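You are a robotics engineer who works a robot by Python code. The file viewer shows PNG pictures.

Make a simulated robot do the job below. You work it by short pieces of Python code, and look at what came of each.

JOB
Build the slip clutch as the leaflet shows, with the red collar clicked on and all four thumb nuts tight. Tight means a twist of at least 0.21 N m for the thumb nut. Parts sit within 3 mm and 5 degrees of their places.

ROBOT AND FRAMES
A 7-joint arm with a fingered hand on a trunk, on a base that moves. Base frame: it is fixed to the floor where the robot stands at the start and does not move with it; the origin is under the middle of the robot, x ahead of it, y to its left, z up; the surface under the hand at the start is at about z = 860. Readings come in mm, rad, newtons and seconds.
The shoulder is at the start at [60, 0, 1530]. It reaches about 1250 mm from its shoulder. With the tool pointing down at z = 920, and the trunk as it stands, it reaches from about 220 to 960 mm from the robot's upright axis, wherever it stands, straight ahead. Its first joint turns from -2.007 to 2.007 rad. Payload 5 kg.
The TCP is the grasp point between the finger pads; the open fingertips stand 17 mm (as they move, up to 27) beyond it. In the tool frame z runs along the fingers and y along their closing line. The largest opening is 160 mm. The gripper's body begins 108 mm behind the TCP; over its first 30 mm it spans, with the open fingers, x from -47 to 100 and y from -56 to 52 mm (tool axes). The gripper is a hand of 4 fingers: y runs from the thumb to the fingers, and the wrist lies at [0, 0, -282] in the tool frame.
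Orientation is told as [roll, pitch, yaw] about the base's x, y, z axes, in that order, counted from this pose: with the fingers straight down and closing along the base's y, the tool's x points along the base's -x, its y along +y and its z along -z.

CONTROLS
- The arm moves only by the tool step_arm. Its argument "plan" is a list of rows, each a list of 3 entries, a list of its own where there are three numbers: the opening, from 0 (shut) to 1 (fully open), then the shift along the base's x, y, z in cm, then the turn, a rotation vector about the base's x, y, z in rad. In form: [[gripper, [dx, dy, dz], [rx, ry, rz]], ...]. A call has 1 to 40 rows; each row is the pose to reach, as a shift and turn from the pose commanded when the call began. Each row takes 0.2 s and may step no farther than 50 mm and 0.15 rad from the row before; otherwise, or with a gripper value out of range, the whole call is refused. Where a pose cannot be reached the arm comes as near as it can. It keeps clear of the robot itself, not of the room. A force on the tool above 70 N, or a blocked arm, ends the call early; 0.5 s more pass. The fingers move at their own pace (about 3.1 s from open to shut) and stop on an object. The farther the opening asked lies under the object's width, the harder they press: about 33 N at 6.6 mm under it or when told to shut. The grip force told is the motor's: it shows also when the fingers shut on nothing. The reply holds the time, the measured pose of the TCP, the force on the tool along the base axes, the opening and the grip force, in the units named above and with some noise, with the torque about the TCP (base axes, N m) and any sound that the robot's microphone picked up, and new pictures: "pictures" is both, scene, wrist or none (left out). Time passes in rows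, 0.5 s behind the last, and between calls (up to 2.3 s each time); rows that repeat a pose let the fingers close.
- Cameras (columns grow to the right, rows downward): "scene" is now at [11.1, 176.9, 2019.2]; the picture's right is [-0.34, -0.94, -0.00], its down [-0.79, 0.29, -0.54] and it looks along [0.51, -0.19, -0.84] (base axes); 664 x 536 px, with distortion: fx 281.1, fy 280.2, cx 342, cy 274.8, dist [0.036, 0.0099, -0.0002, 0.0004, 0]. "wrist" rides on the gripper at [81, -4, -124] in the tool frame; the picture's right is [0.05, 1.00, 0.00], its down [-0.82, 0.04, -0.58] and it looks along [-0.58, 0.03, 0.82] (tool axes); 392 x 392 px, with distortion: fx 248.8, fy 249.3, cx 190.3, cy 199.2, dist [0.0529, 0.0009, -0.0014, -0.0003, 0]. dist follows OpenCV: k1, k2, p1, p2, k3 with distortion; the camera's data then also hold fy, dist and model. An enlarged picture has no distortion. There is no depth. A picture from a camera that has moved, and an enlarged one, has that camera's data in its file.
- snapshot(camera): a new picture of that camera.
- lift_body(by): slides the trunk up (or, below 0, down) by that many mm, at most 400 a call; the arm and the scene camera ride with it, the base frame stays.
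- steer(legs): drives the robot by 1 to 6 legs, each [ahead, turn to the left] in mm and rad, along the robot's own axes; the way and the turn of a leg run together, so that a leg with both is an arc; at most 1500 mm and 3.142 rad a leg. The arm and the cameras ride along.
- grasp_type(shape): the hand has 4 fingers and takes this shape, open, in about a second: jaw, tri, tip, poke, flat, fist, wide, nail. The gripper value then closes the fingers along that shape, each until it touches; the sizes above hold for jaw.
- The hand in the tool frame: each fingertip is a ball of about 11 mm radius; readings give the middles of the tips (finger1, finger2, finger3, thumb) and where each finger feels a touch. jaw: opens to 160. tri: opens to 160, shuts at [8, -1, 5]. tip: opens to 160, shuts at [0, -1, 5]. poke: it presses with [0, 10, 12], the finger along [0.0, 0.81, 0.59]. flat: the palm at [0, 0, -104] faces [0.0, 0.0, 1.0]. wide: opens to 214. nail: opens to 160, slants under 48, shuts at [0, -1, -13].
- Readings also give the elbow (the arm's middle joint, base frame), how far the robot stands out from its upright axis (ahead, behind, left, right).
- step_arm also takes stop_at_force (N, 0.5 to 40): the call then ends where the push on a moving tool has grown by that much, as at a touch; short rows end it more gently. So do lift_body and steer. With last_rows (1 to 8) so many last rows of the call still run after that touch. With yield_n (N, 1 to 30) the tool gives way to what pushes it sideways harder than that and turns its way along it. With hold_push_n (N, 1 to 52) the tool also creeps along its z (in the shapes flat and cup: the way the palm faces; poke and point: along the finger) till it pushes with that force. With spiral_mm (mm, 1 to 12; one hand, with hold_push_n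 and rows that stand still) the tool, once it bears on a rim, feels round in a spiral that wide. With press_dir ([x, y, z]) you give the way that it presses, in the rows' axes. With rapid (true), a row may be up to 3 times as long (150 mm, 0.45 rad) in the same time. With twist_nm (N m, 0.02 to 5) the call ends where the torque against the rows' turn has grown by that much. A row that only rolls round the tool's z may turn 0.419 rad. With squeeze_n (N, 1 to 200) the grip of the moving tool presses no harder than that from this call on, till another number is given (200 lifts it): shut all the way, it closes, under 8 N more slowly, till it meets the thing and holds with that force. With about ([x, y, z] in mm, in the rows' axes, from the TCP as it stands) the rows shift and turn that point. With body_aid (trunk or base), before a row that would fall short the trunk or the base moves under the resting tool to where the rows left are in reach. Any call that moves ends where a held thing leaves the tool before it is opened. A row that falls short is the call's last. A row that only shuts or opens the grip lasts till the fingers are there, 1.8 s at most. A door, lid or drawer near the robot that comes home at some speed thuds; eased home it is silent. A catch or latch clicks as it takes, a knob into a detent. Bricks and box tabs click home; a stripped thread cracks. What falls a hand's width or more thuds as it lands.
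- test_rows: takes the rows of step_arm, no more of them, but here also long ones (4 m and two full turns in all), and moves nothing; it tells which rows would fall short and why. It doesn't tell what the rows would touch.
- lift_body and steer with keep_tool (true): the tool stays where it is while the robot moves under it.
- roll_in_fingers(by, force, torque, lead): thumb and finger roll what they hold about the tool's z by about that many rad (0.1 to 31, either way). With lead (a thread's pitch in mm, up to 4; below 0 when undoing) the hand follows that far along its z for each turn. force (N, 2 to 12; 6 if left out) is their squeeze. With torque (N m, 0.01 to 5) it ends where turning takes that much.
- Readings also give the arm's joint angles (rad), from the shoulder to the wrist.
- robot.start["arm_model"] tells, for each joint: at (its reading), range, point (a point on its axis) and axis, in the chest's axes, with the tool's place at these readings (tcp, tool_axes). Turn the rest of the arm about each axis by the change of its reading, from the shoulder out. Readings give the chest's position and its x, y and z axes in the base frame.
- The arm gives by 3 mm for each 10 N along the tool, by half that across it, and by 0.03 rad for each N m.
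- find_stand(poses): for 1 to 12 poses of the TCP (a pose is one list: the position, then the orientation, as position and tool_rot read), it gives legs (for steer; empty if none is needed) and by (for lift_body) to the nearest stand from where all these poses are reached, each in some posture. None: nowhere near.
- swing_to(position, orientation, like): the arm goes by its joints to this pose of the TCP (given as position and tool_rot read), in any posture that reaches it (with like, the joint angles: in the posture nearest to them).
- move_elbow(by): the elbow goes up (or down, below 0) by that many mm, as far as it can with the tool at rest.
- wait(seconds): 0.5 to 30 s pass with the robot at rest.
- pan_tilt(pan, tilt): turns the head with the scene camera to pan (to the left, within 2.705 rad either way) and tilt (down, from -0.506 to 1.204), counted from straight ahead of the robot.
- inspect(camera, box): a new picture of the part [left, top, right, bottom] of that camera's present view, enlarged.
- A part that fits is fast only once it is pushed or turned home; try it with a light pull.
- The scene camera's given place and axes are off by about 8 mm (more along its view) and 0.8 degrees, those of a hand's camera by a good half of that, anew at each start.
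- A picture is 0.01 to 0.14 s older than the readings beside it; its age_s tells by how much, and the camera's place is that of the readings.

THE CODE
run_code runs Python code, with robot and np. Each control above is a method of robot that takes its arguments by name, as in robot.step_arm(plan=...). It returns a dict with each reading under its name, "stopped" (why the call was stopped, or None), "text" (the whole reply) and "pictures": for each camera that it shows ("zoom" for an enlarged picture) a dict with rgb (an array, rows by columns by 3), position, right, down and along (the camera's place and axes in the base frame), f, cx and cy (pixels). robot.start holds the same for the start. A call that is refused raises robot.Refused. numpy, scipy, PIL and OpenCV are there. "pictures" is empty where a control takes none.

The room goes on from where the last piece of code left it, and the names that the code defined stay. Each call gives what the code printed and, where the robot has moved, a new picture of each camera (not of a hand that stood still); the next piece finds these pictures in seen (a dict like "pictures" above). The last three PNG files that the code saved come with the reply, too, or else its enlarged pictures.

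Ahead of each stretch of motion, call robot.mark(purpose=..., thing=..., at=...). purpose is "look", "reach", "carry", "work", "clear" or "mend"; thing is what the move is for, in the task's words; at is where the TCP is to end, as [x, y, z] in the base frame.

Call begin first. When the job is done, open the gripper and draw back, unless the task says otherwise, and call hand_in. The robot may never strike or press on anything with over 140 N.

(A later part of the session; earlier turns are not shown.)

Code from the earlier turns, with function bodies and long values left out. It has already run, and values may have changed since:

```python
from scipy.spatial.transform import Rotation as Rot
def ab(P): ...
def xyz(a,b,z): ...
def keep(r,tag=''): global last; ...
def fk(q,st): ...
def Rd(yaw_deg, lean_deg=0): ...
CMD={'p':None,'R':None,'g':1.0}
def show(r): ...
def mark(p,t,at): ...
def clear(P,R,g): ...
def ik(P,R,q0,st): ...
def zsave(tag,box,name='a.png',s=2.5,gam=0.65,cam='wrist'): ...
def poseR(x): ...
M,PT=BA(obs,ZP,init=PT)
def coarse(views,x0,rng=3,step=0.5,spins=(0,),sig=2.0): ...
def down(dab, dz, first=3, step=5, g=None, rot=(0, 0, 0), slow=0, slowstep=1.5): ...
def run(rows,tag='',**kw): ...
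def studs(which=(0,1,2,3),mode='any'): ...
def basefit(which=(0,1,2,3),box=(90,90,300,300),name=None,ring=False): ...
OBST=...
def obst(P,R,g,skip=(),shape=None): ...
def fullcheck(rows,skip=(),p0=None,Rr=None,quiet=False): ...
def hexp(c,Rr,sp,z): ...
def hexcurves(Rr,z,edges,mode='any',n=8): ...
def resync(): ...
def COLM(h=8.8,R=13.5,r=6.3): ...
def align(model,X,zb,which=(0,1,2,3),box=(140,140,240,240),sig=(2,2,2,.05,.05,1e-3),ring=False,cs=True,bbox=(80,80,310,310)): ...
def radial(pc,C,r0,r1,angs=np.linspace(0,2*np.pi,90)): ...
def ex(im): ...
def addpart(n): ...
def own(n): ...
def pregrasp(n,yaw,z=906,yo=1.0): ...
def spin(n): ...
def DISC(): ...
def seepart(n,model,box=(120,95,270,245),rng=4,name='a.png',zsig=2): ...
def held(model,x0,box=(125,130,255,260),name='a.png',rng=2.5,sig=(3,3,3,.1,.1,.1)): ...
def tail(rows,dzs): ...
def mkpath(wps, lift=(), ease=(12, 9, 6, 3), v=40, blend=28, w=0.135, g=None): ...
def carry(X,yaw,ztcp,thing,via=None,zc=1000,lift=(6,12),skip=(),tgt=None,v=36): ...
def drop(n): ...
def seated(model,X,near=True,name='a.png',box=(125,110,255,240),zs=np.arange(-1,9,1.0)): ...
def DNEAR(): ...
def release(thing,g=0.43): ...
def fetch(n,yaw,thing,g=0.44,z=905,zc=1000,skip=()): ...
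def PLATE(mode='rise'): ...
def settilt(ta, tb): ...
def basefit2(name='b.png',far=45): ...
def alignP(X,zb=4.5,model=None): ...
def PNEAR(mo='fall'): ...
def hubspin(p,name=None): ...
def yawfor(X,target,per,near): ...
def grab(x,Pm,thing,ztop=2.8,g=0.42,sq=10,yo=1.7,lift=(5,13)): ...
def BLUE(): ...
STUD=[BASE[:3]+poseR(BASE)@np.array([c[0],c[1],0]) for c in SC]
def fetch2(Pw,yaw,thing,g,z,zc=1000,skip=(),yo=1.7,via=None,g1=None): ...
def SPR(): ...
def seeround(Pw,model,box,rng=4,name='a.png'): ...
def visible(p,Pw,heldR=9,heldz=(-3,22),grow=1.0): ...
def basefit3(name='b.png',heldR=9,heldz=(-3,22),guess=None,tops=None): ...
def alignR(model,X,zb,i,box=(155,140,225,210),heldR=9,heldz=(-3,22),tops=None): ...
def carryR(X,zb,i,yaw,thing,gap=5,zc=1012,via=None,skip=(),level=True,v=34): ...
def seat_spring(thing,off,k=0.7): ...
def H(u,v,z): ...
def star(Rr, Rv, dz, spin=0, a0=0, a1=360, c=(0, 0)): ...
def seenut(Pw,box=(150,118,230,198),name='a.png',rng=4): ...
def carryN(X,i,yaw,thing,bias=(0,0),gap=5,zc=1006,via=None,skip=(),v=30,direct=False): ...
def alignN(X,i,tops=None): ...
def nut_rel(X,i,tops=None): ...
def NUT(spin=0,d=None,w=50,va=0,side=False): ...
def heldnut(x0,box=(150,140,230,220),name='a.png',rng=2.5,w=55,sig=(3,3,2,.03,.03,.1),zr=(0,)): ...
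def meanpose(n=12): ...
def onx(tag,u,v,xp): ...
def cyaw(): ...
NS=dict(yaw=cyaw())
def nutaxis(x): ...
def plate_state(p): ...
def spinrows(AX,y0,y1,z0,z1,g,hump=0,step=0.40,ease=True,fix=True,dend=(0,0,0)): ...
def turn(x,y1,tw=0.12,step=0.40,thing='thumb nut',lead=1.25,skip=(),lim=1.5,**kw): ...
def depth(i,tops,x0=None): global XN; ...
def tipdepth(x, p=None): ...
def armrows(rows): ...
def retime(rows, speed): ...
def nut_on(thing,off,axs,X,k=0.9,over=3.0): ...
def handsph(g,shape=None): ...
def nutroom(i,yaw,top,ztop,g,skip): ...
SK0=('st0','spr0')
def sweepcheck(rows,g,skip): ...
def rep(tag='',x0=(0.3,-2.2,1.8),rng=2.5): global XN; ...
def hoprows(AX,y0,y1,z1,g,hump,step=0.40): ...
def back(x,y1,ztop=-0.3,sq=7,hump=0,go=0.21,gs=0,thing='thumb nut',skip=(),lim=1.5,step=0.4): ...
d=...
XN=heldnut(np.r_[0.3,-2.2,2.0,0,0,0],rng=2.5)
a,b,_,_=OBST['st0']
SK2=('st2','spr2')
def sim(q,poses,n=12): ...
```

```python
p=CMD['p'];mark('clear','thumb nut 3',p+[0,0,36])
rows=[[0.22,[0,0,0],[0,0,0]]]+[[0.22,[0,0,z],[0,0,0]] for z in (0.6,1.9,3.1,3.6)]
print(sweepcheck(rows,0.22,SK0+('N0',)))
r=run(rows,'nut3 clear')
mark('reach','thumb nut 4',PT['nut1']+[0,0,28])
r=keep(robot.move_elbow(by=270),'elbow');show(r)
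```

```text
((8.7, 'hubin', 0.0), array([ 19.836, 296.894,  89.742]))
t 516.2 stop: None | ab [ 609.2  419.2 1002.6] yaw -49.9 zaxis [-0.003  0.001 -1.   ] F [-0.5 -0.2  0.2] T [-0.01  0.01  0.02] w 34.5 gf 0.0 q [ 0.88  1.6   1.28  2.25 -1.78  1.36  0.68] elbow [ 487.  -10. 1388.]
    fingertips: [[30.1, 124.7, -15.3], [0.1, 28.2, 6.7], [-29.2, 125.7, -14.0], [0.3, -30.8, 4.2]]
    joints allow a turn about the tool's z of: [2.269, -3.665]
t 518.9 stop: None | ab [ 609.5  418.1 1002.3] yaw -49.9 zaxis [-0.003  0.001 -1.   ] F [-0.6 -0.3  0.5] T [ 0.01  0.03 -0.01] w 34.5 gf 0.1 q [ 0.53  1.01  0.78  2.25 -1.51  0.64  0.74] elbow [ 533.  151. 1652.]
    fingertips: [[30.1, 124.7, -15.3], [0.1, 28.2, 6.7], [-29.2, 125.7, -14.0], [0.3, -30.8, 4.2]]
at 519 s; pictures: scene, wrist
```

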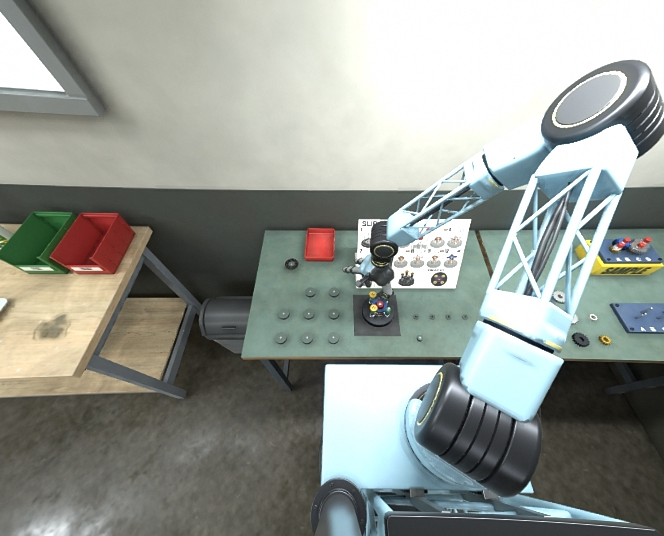

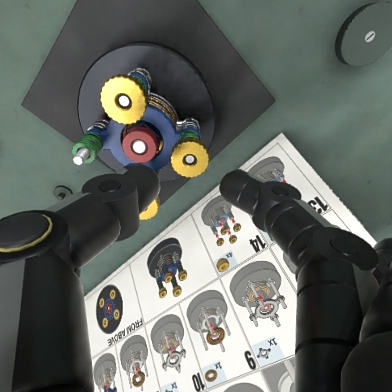

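```python
Rp=Rd(85);P1=PT['nut1']+Rp@np.array([0,2.2,0]);P1[2]=903
rows=mkpath([(xyz(560,270,1003),Rd(0),0.25),(P1,Rp,0.28)],ease=(9,6,3),v=38,blend=60,w=0.14)
ok=fullcheck(rows,('nut1',));ac=armrows(rows);tt=robot.test_rows(plan=rows)['text'].split('\n')[0];print(tt)
assert ok>8 and ac>20 and tt.startswith('every')
mark('reach','thumb nut 4',P1);r=run(rows,'nut4 pre')
x,Pm=seenut(PT['nut1'])
print(ab(CMD['p']))
```

```text
rows 22 nearest part 18 N1 (row 6) leaflet/wall/table [ 42. 303.  26.]
forearm/wrist clearance [248. 222.] at [0 0] end q [ 1.06  1.04  0.31  2.11 -1.53  0.26 -2.45]
every row is in reach
t 523.7 stop: None | ab [488.8 -10.1 902.9] yaw 85.0 zaxis [ 0.003  0.001 -1.   ] F [ 0.4 -0.2  0. ] T [ 0.    0.01 -0.04] w 42.0 gf 0.1 q [ 1.06  1.04  0.3   2.11 -1.53  0.26 -2.44] elbow [ 365.  -42. 1633.]
    fingertips: [[30.1, 124.7, -15.3], [0.0, 33.3, 7.1], [-29.2, 125.7, -14.0], [0.9, -33.9, 5.1]]
    joints allow a turn about the tool's z of: [6.283, -0.524]
c [-0.96 -3.3  27.99] tilt [-0.1 -0.1] spin 10.5 mad 0.047 141
world [493.   -9.3 875.4] tcp [489.6 -10.  903.4]
[490.108  -9.908 903.   ]
at 524 s; pictures: scene, wrist, a.png
```

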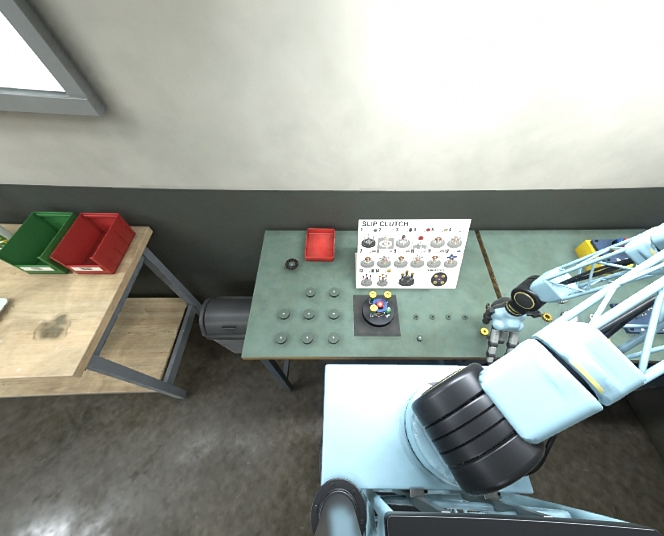

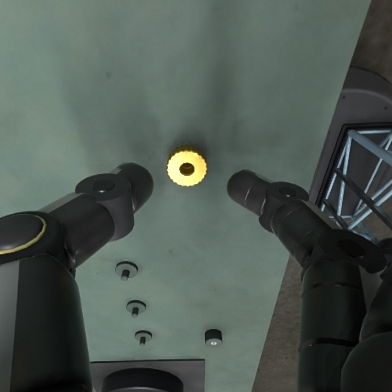

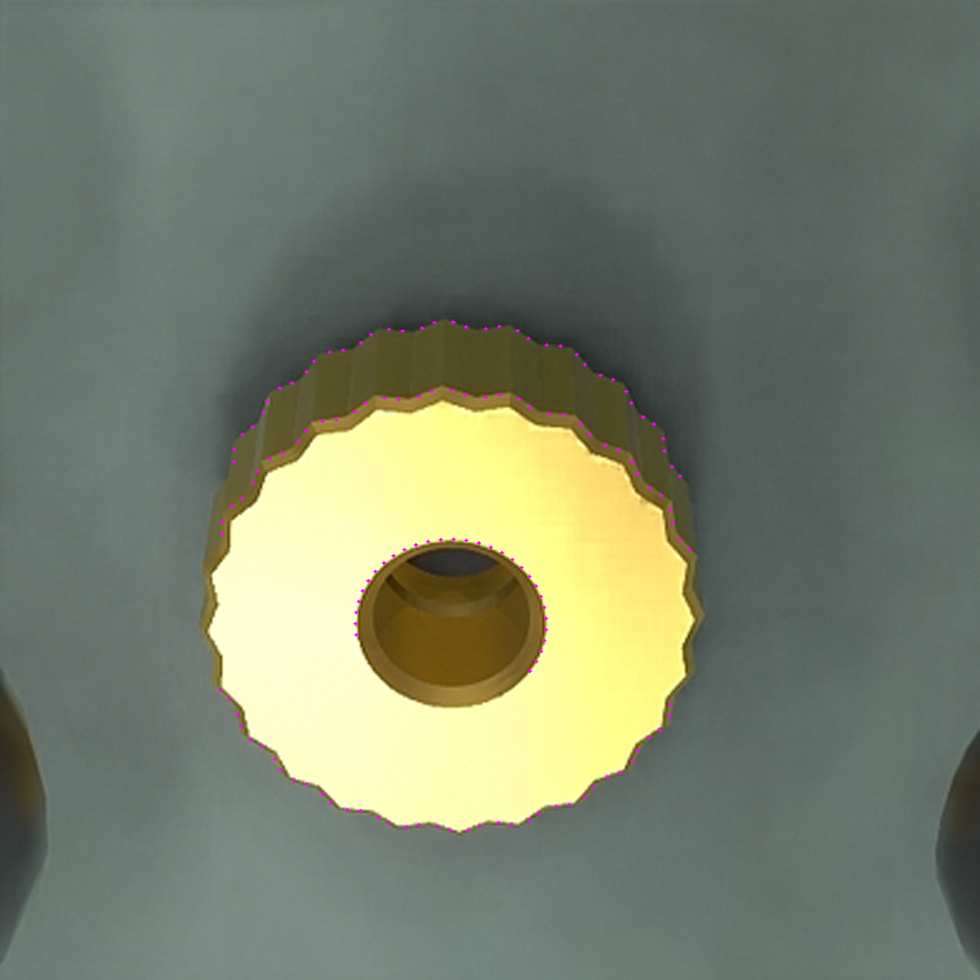

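```python
zsave('sc',(352,280,407,335),'c.png',gam=.7,cam='scene',s=1.6)
r=grab(x,Pm,'thumb nut 4',ztop=1.7,g=0.235,sq=6,yo=1.8,lift=(4,12))
XN=heldnut(np.r_[0.3,-2.0,2.6,0,0,0])
```

```text
to [491.6  -8.8 876.9]
t 526.6 stop: None | ab [491.   -9.3 890. ] yaw 85.0 zaxis [ 0.003  0.001 -1.   ] F [-0.3  0.3 -0.6] T [-0.01 -0.03  0.04] w 23.2 gf 5.6 q [ 1.04  1.06  0.28  2.1  -1.58  0.25 -2.39] elbow [ 373.  -43. 1618.]
    fingertips: [[29.5, 105.7, -1.2], [0.4, 21.4, 6.0], [-29.9, 106.4, -1.1], [0.0, -23.8, 4.6]]
    touch: [-, [1.2, 14.2, 5.8], -, [-1.6, -14.1, 4.1]]
    joints allow a turn about the tool's z of: [5.411, -1.92]
c [-0.24 -0.8   3.44] tilt [ 0.6 -0.5] spin 7.8 mad 0.029 111
at 527 s; pictures: scene, wrist, c.png, a.png
```

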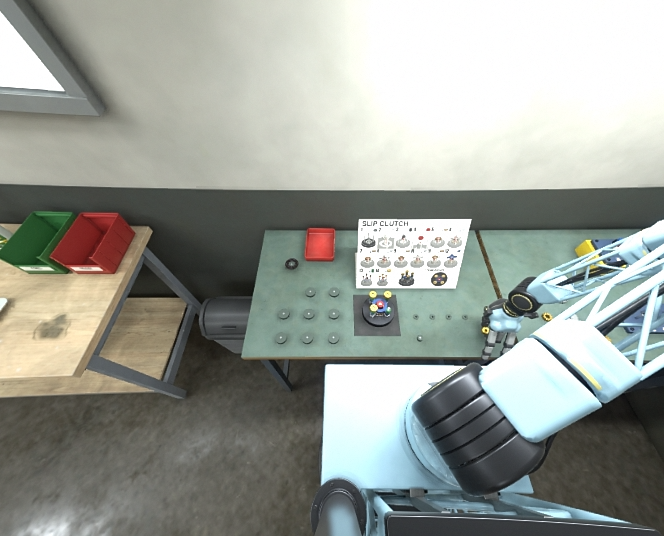

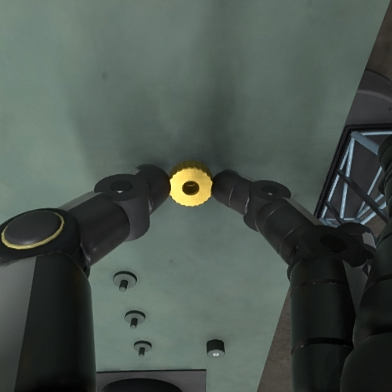

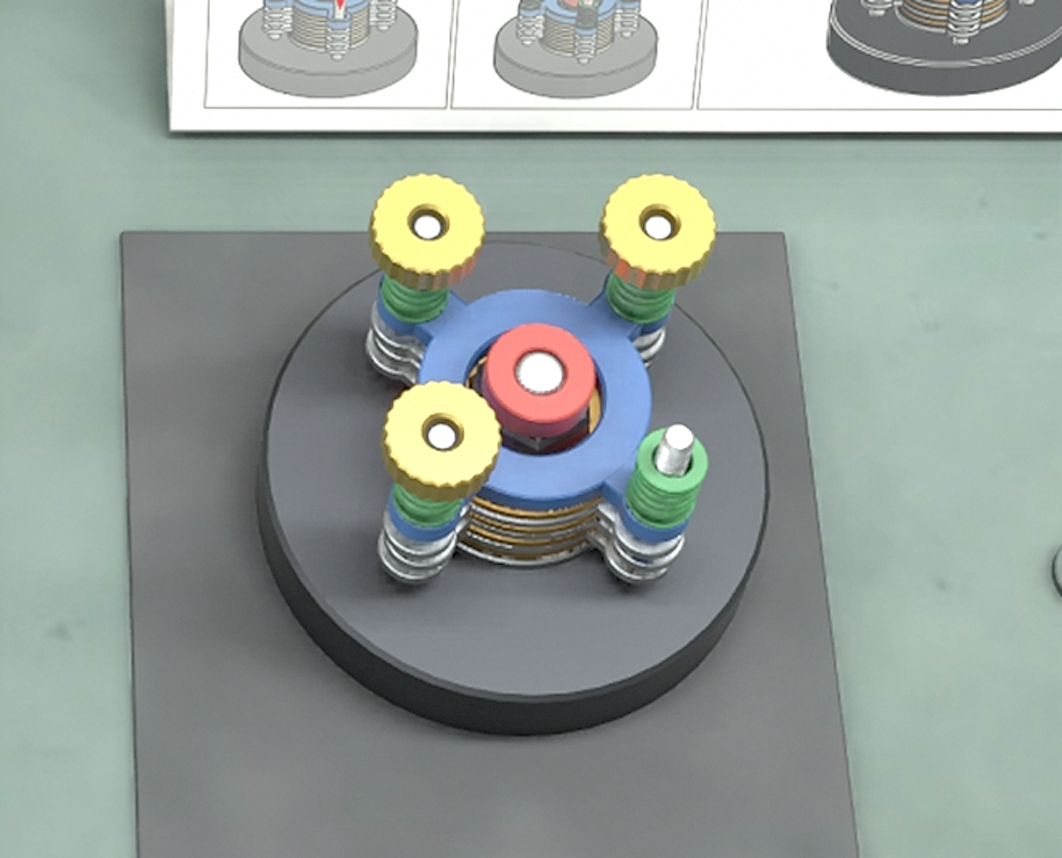

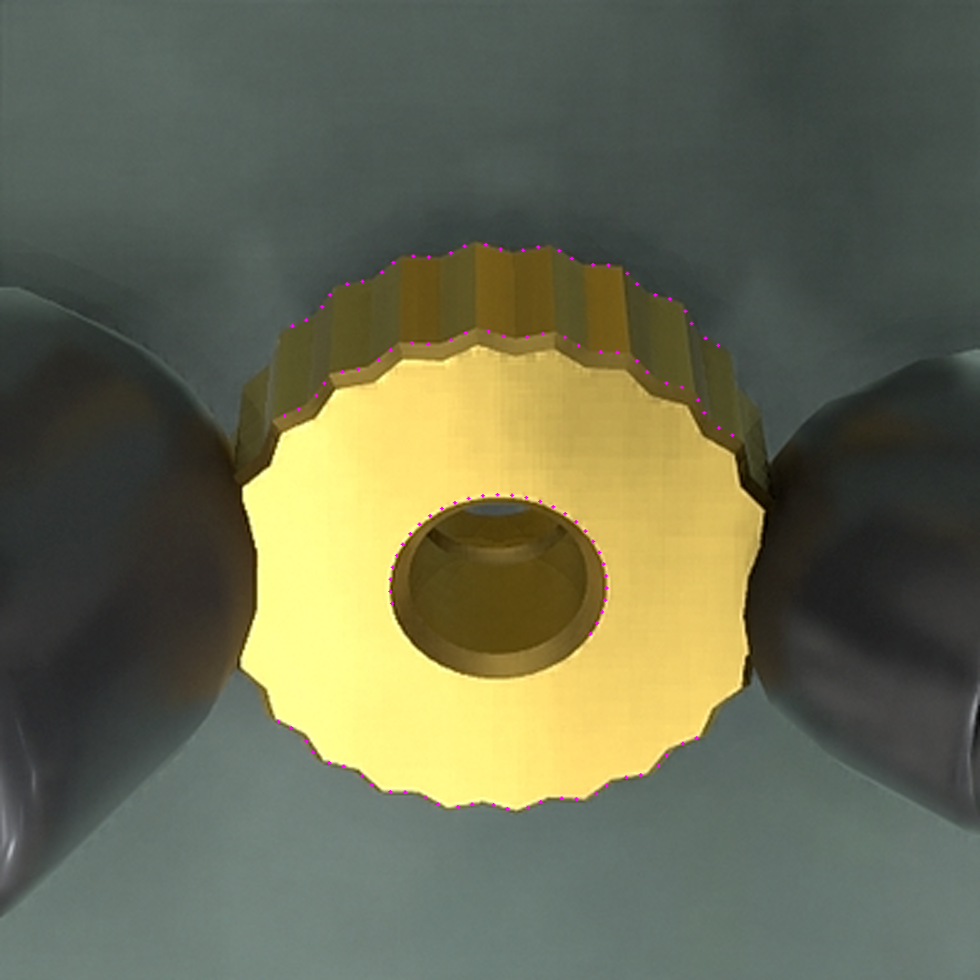

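```python
del OBST['nut1']
for yaw in (205,160):
    Rg=Rd(yaw)@Rot.from_rotvec([-XN[3],-XN[4],0]).as_matrix();bb=XN[:3]+poseR(XN)@[0,0,15];T=STUD[2]+xyz(0.9,1.2,5)-Rg@bb
    wps=[(xyz(500,30,915),Rd(90),0),(xyz(540,270,1000),Rd(85+(yaw-85)*0.7),0),(np.r_[T[:2],1006],Rg,0),(T,Rg,0)]
    rows=mkpath(wps,ease=(6,4,2.5),v=31,blend=25,w=0.14)
    ok=fullcheck([[0.15,a,b] for _,a,b in rows],());ac=armrows(rows);tt=robot.test_rows(plan=rows)['text'].split('\n')[0];print(yaw,tt)
    if ok>8 and ac>20 and tt.startswith('every'): break
else: raise Exception('no path')
mark('carry','thumb nut 4',T);r=run(rows,'nut4 carry');NS['yaw']=yaw
XN,off,axs=alignN(XN,2,tops=(0,1,3))
```

```text
rows 21 nearest part 14 N3 (row 20) leaflet/wall/table [108. 381.  19.]
forearm/wrist clearance [283. 264.] at [20 20] end q [ 0.3   0.85  0.38  2.39 -1.82  0.3  -3.38]
205 every row is in reach
t 531.2 stop: None | ab [553.  364.1 987.1] yaw -155.0 zaxis [ 0.014 -0.004 -1.   ] F [ 0.8 -0.1 -0.1] T [-0.   -0.01  0.  ] w 23.2 gf 6.1 q [ 0.03  0.8   0.09  2.39 -2.3   0.09 -2.83] elbow [ 529.  335. 1730.]
    fingertips: [[29.9, 94.7, 3.9], [0.4, 21.4, 6.0], [-30.3, 97.8, 3.6], [0.0, -23.8, 4.6]]
    touch: [-, [0.4, 14.4, 5.7], -, [-2.2, -14.0, 3.9]]
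    joints allow a turn about the tool's z of: [6.283, -0.698]
c [-0.19 -0.79  3.5 ] tilt [ 0.7 -0.6] spin 7.8 mad 0.033 107
6 features c [580.08 391.24 963.63] tilt [-0.  0.] spin -0.7 mad 0.036 129
bottom off [ 1.19 -0.27] above tip 6.3 axis [-0.001 -0.001 -1.   ]
at 531 s; pictures: scene, wrist, a.png, b.png
```

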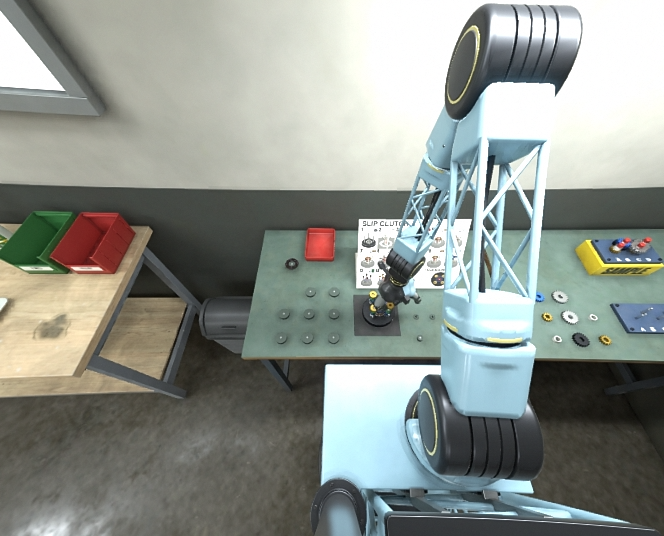

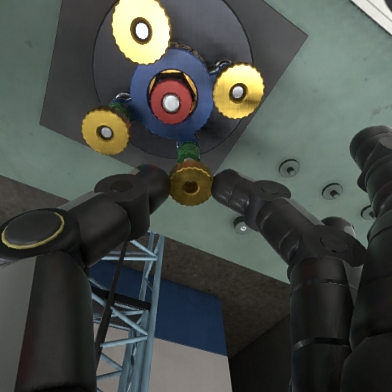

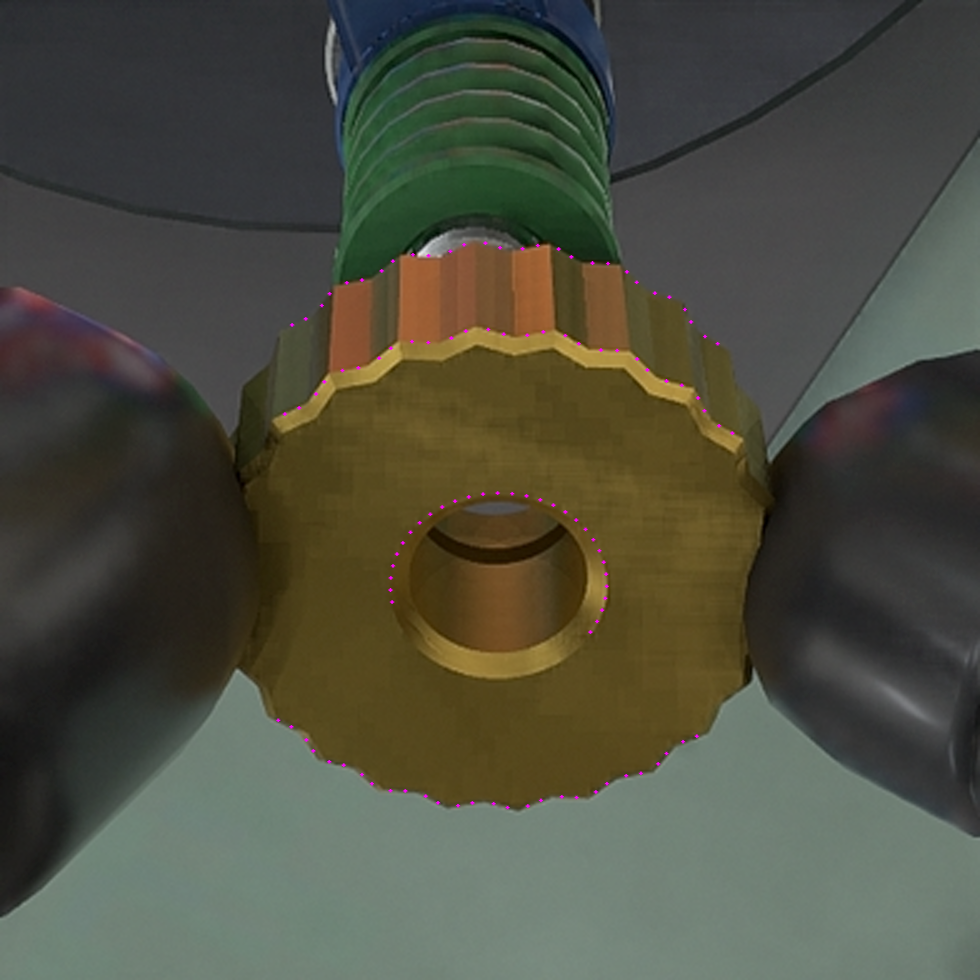

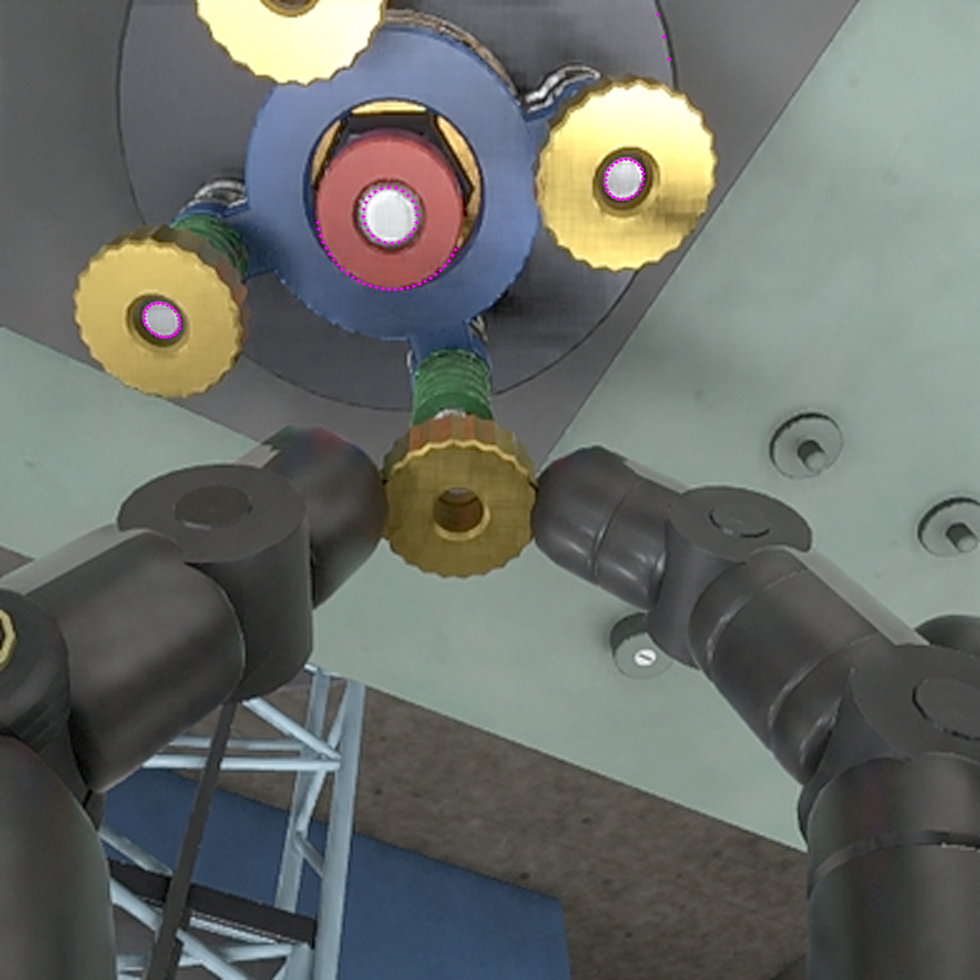

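```python
r=nut_on('thumb nut 4',off,axs*[0,0,1],XN,over=3.3)
XN,off,axs=alignN(XN,2,tops=(0,1,3))
```

```text
turn [ 0. -0.  0.] shift [-1.07  0.24] axis after [ 0.  0. -1.]
t 533.9 stop: stopped in row 11: the force on the tool changed by as much as was asked; the commanded pose now lies on the row's line, as far along as the tool got | ab [551.3 363.6 972.1] yaw -155.0 zaxis [ 0.014 -0.004 -1.   ] F [-0.6  1.5 -2. ] T [ 0.01  0.01 -0.01] w 23.2 gf 5.3 q [ 0.05  0.84  0.11  2.38 -2.38  0.12 -2.76] elbow [ 538.  329. 1714.]
    fingertips: [[29.9, 94.7, 3.9], [0.4, 21.4, 6.0], [-30.3, 97.8, 3.6], [0.0, -23.8, 4.6]]
    touch: [-, [0.7, 14.3, 5.7], -, [-2.0, -13.9, 4.5]]
    joints allow a turn about the tool's z of: [6.283, -0.698]
    stopped in row 11: the force on the tool changed by as much as was asked; the commanded pose now lies on the row's line, as far along as the tool got
c [-0.16 -0.93  3.73] tilt [ 0.8 -1.1] spin 7.6 mad 0.034 103
6 features c [579.09 392.08 962.88] tilt [ 0. -0.] spin -0.8 mad 0.028 123
bottom off [-0.31 -0.14] above tip -8.1 axis [-0.011  0.002 -1.   ]
at 534 s; pictures: scene, wrist, a.png, b.png
```

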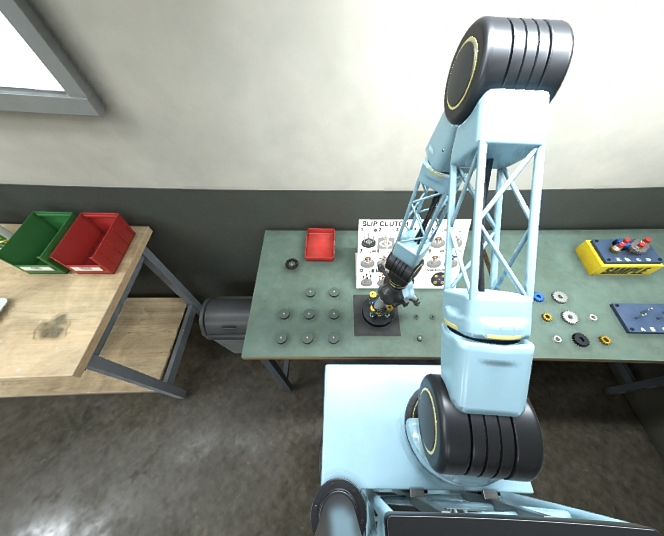

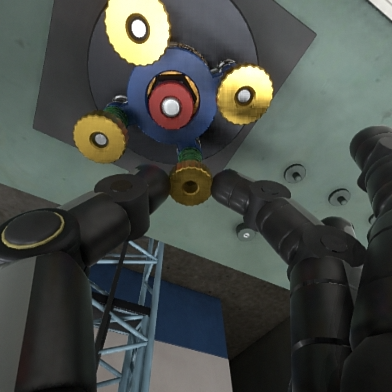

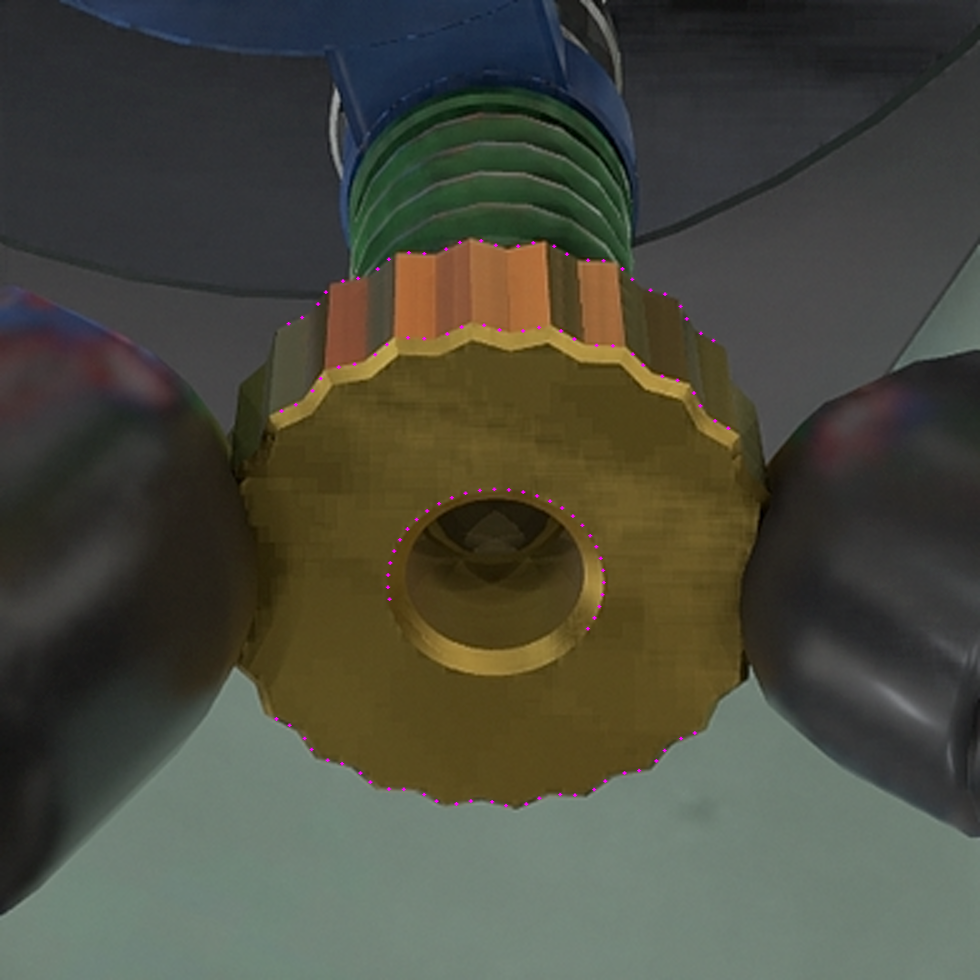

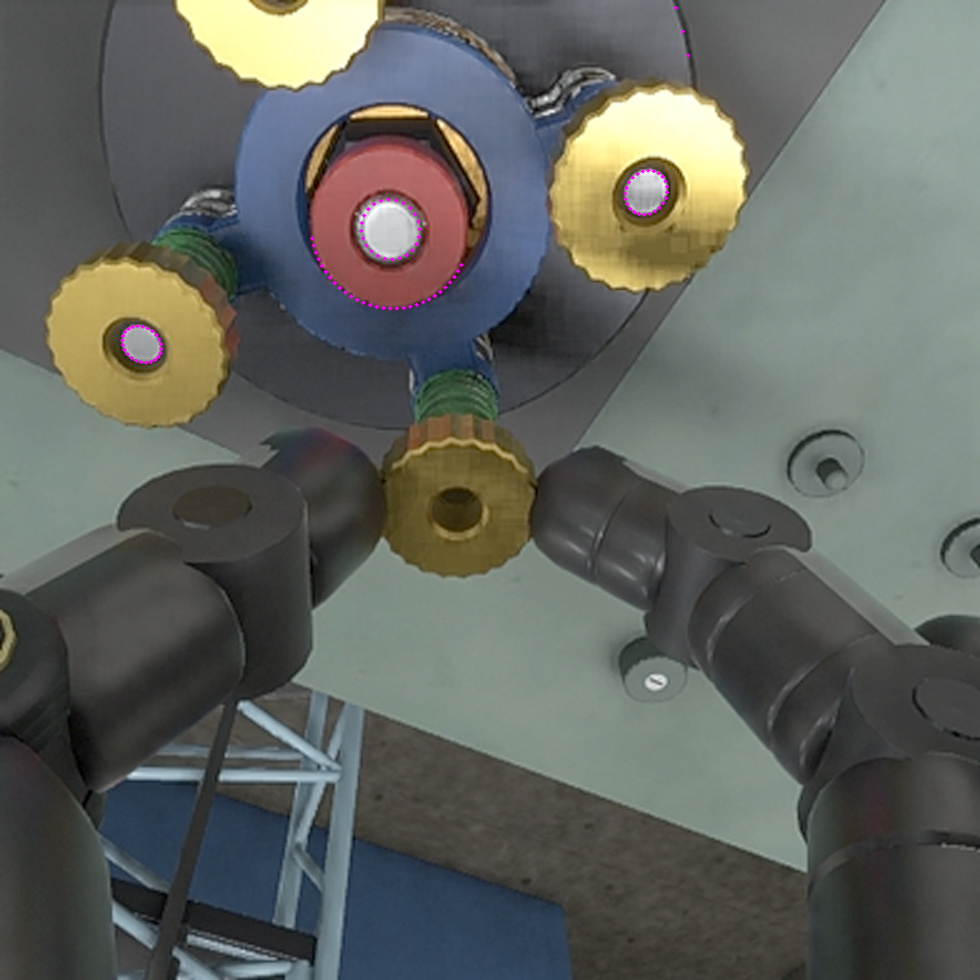

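```python
NS['yaw']=cyaw()%360
r=turn(XN,23,thing='thumb nut 4',skip=SK2)
d=depth(2,(0,1,3),XN)
```

```text
turn clear (3.9, 'N3', 2.0) [103. 377.  96.]
t 536.4 stop: None | ab [551.1 363.6 973.1] yaw 22.9 zaxis [-0.005  0.001 -1.   ] F [-0.5  1.2  0.8] T [-0.02  0.01  0.04] w 22.9 gf 6.5 q [ 0.56  1.    0.64  2.37 -1.78  0.54 -0.35] elbow [ 523.  130. 1655.]
    fingertips: [[29.9, 94.7, 3.9], [0.4, 21.4, 6.0], [-30.3, 97.8, 3.6], [0.0, -23.8, 4.6]]
    touch: [-, [-0.2, 14.6, 5.8], -, [-0.1, -13.5, 5.4]]
    joints allow a turn about the tool's z of: [3.491, -3.84]
c [ 0.11 -1.07  3.69] tilt [ 0.3 -0.8] spin 2.3 mad 0.043 117
5 features c [579.54 390.98 963.21] tilt [ 0. -0.] spin -0.8 mad 0.043 105
bottom off [ 0.33 -0.02] above tip -8.5 axis [ 0.012  0.001 -1.   ]
at 536 s; pictures: scene, wrist, a.png, b.png
```

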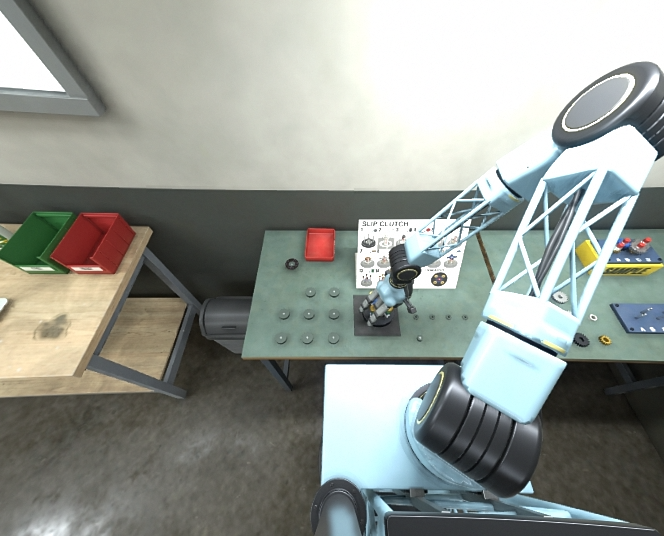

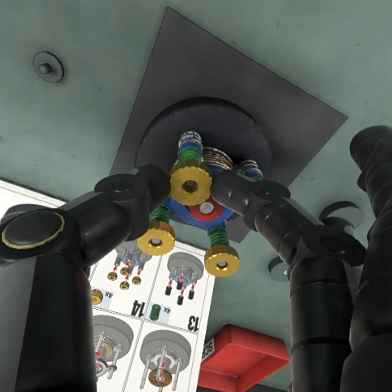

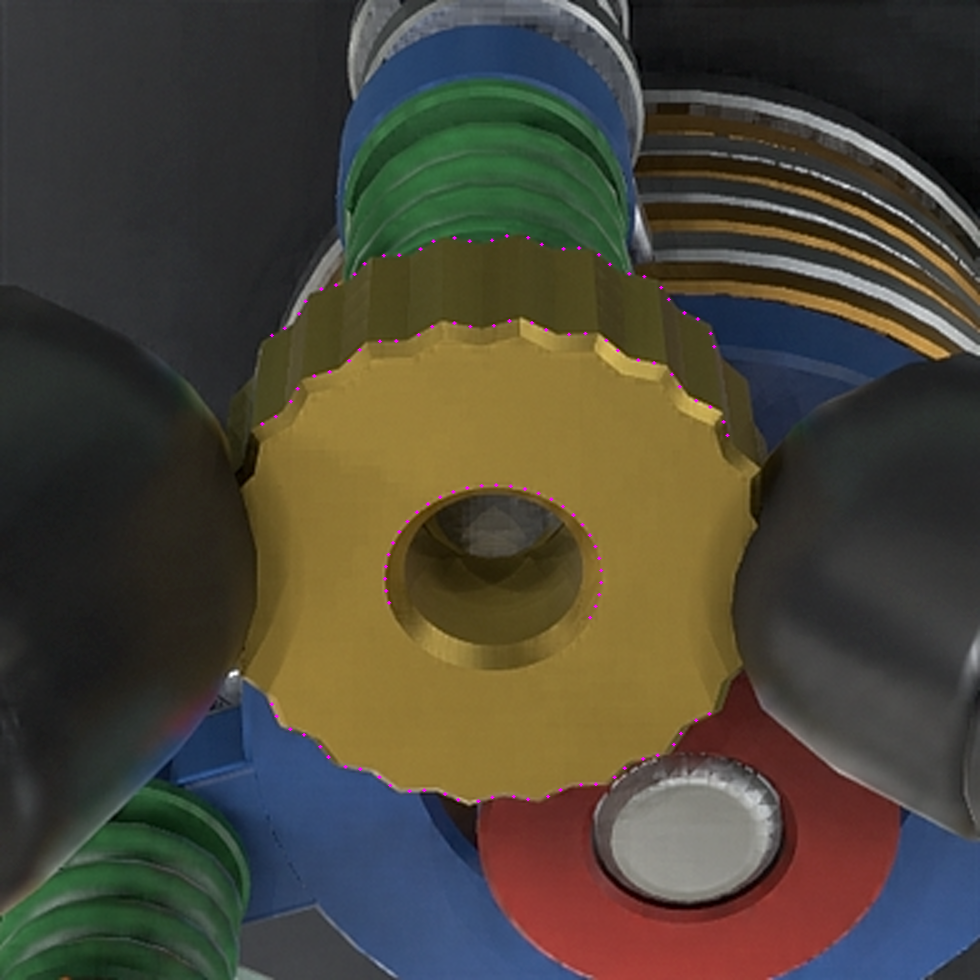

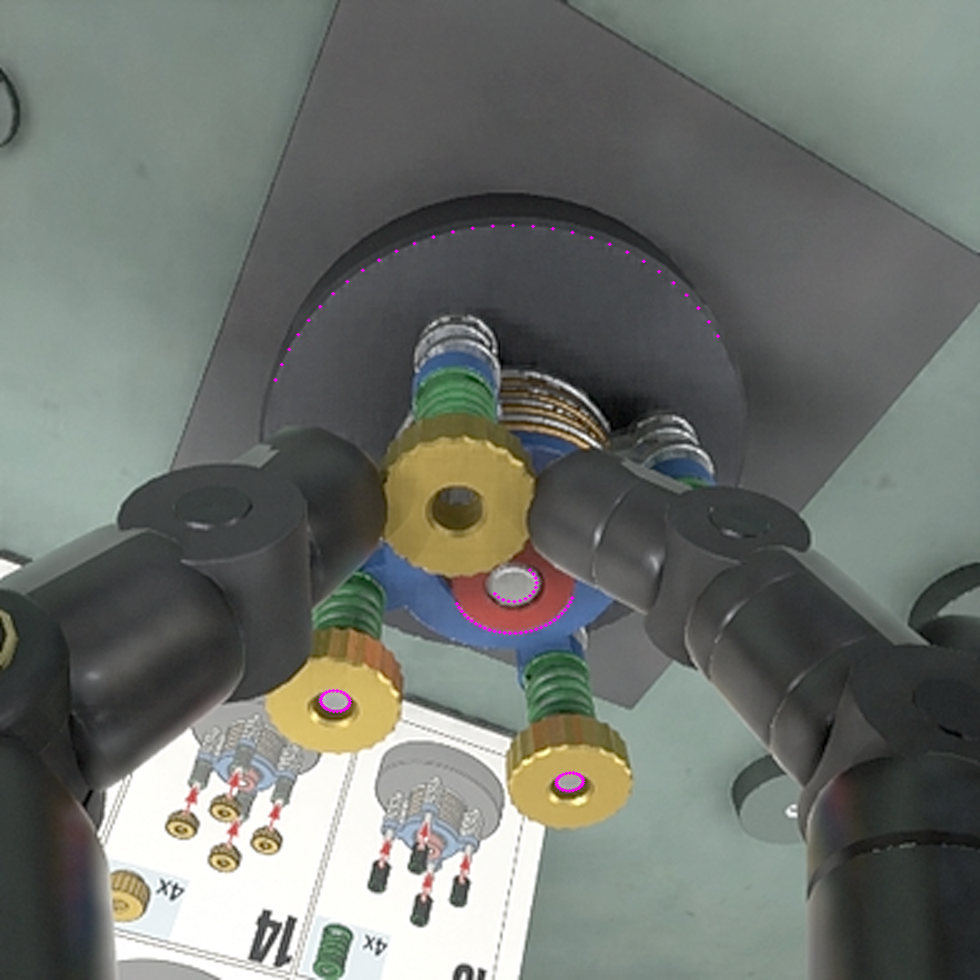

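```python
for k in range(3):
    r=back(XN,208,ztop=1.2,sq=6,hump=7,thing='thumb nut 4',skip=SK2)
    XN=heldnut(np.r_[0.3,-1.8,1.2,0,0,0],rng=2.5)
    if r['stopped'] or r['gripper_force']<2.5: break
    r=turn(XN,23,thing='thumb nut 4',skip=SK2)
    d0=d;d=depth(2,(0,1),XN);print('tip',tipdepth(XN))
    if r['stopped'] or abs(d-d0+.64)>0.5 or r['elbow'][2]<1380: break
```

```text
back clear (1.3, 'N3', 8.0) [ 96. 376.  93.]
Traceback (most recent call last):
  File "code178", line 3, in <module>
    r=back(XN,208,ztop=1.2,sq=6,hump=7,thing='thumb nut 4',skip=SK2)
  File "code168", line 11, in back
    if m[0]<lim or c[0]<3: raise Exception('sweep not clear')
                           ^^^^^^^^^^^^^^^^^^^^^^^^^^^^^^^^^^
Exception: sweep not clear
at 536 s; pictures: none, as the robot has not moved
```

```python
print(ab(nutaxis(XN)),OBST['st2'][:2],ab(CMD['p']))
def sweepcheck(rows,g,skip):
    from scipy.spatial.transform import Slerp
    o=np.zeros(3)
    if skip and skip[0][:2]=='st':
        AX=ab(nutaxis(XN));a,b=OBST[skip[0]][:2];o=xyz(a-AX[0],b-AX[1],0)
    P=[CMD['p']+o]+[CMD['p']+o+np.array(x[1])*10 for x in rows];Rs=Rot.from_matrix(np.array([CMD['R']]+[Rot.from_rotvec(x[2]).as_matrix()@CMD['R'] for x in rows]))
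    t=np.linspace(0,len(rows),len(rows)*4+1);RR=Slerp(np.arange(len(P)),Rs)(t).as_matrix();PP=np.stack([np.interp(t,np.arange(len(P)),np.array(P)[:,k]) for k in range(3)],1)
    m=min(obst(p,R,g,skip)+(float(tt),) for p,R,tt in zip(PP,RR,t));c=np.min([clear(p,R,g) for p,R in zip(PP,RR)],0);return (round(m[0],1),)+m[1:],c
for k in range(3):
    r=back(XN,208,ztop=1.2,sq=6,hump=9,thing='thumb nut 4',skip=SK2)
    XN=heldnut(np.r_[0.3,-1.8,1.2,0,0,0],rng=2.5)
    if r['stopped'] or r['gripper_force']<2.5: break
    r=turn(XN,23,thing='thumb nut 4',skip=SK2)
    d0=d;d=depth(2,(0,1),XN);print('tip',tipdepth(XN))
    if r['stopped'] or abs(d-d0+.64)>0.5 or r['elbow'][2]<1380: break
```

```text
[550.893 364.373 968.517] (np.float64(551.450433570252), np.float64(362.1858039093465)) [551.312 364.52  972.202]
back clear (4.0, 'N1', 3.75) [ 96. 375.  93.]
t 541.3 stop: None | ab [551.3 363.2 969.3] yaw -152.0 zaxis [-0.002  0.001 -1.   ] F [-1.1  0.9  0.4] T [ 0.02  0.02 -0.03] w 23.2 gf 5.5 q [ 0.06  0.85  0.11  2.37 -2.3   0.11 -2.9 ] elbow [ 545.  320. 1713.]
    mean force: [0.2, 0.34, 0.09]
    fingertips: [[29.7, 114.0, -5.0], [0.4, 21.4, 6.0], [-29.5, 112.5, -4.7], [0.0, -23.8, 4.6]]
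    touch: [-, [0.7, 13.8, 5.7], -, [-1.2, -14.1, 3.9]]
    joints allow a turn about the tool's z of: [6.283, -0.698]
c [ 0.72 -0.92  0.74] tilt [ 0.2 -0.7] spin 7.5 mad 0.03 101
turn clear (4.0, 'N3', 2.25) [ 97. 376.  92.]
t 543.8 stop: None | ab [552.7 363.5 970. ] yaw 22.9 zaxis [-0.001 -0.003 -1.   ] F [ 0.1 -2.2  0.5] T [-0.01  0.01  0.03] w 23.3 gf 6.3 q [ 0.56  1.01  0.65  2.37 -1.79  0.55 -0.34] elbow [ 526.  126. 1650.]
    fingertips: [[29.9, 95.4, 3.5], [0.4, 21.4, 6.0], [-31.0, 96.0, 2.8], [0.6, -24.7, 5.9]]
    touch: [-, [0.4, 14.8, 5.6], -, [0.0, -13.5, 3.7]]
    joints allow a turn about the tool's z of: [3.491, -3.84]
c [ 0.49 -0.99  0.73] tilt [ 0.1 -0.6] spin 0.1 mad 0.041 113
5 features c [580.02 390.86 963.62] tilt [-0. -0.] spin -0.7 mad 0.044 107
bottom off [0.3  0.04] above tip -9.1 axis [ 0.01  -0.001 -1.   ]
tip -1.63
back clear (3.9, 'N1', 3.75) [ 95. 375.  92.]
t 548.8 stop: None | ab [551.8 361.  969.7] yaw -151.7 zaxis [-0.002 -0.    -1.   ] F [-0.3 -1.2 -1. ] T [ 0.01 -0.01  0.03] w 25.5 gf 6.4 q [ 0.07  0.84  0.12  2.37 -2.22  0.12 -2.99] elbow [ 540.  320. 1715.]
    mean force: [-0.1, -0.01, -0.18]
    fingertips: [[29.8, 109.6, -2.6], [0.4, 21.4, 6.0], [-30.0, 108.1, -1.6], [0.3, -24.8, 4.2]]
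    touch: [-, [0.6, 13.5, 5.3], -, [-0.6, -14.0, 4.1]]
    joints allow a turn about the tool's z of: [6.283, -0.698]
c [ 0.1  -1.31  1.22] tilt [ 0.  -0.4] spin 5.4 mad 0.036 105
turn clear (3.9, 'N3', 2.25) [ 96. 375.  92.]
t 551.4 stop: None | ab [551.2 365.2 970.9] yaw 22.9 zaxis [-0.005 -0.001 -1.   ] F [-0.5 -1.3  0.1] T [-0.03  0.01  0.04] w 25.1 gf 5.9 q [ 0.57  1.02  0.65  2.37 -1.78  0.56 -0.35] elbow [ 523.  126. 1645.]
    fingertips: [[30.2, 108.2, -0.7], [0.6, 21.9, 6.2], [-29.2, 95.2, 6.1], [0.3, -24.8, 4.2]]
    touch: [-, [-0.3, 12.6, 5.9], -, [0.0, -15.2, 4.7]]
    joints allow a turn about the tool's z of: [3.491, -3.84]
c [ 0.86 -1.92  1.75] tilt [ 0.7 -0.8] spin 12.8 mad 0.044 117
5 features c [579.81 389.26 962.09] tilt [-0.  0.] spin -0.7 mad 0.032 107
bottom off [0.47 0.05] above tip -9.8 axis [ 0.014 -0.009 -1.   ]
tip 5.74
back clear (3.3, 'N1', 3.75) [ 95. 375.  92.]
t 556.4 stop: None | ab [551.9 363.  969.6] yaw -151.8 zaxis [ 0.003 -0.001 -1.   ] F [-0.4 -1.2  1.6] T [ 0.01 -0.01 -0.02] w 25.3 gf 5.6 q [ 0.07  0.85  0.12  2.37 -2.27  0.12 -2.93] elbow [ 542.  321. 1711.]
    mean force: [0.01, -0.08, 0.2]
    fingertips: [[29.9, 114.1, -6.3], [0.1, 21.8, 6.5], [-30.5, 111.8, -4.1], [0.7, -23.6, 4.2]]
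    touch: [-, [0.4, 13.3, 6.6], -, [-1.6, -13.6, 4.5]]
    joints allow a turn about the tool's z of: [6.283, -0.698]
c [ 0.16 -1.23  1.86] tilt [ 0.1 -0.7] spin 2.8 mad 0.031 102
turn clear (3.5, 'N3', 2.25) [ 95. 375.  91.]
t 559.0 stop: None | ab [551.8 364.3 968.5] yaw 22.7 zaxis [ 0.001  0.006 -1.   ] F [0.7 0.6 1.5] T [0.02 0.02 0.04] w 25.4 gf 5.8 q [ 0.58  1.02  0.66  2.37 -1.79  0.56 -0.35] elbow [ 523.  122. 1644.]
    fingertips: [[30.1, 95.3, 3.2], [0.1, 21.8, 6.5], [-29.9, 99.1, 2.4], [-0.5, -25.0, 2.5]]
    touch: [-, [0.2, 12.9, 5.9], -, [0.4, -14.8, 3.7]]
    joints allow a turn about the tool's z of: [3.491, -3.84]
c [-0.04 -1.36  1.67] tilt [ 0.7 -0.4] spin 14.0 mad 0.036 110
5 features c [579.92 390.45 963.09] tilt [-0. -0.] spin -0.7 mad 0.033 106
bottom off [0.39 0.04] above tip -10.3 axis [ 0.01  -0.003 -1.   ]
tip 5.05
at 559 s; pictures: scene, wrist, a.png, b.png
```

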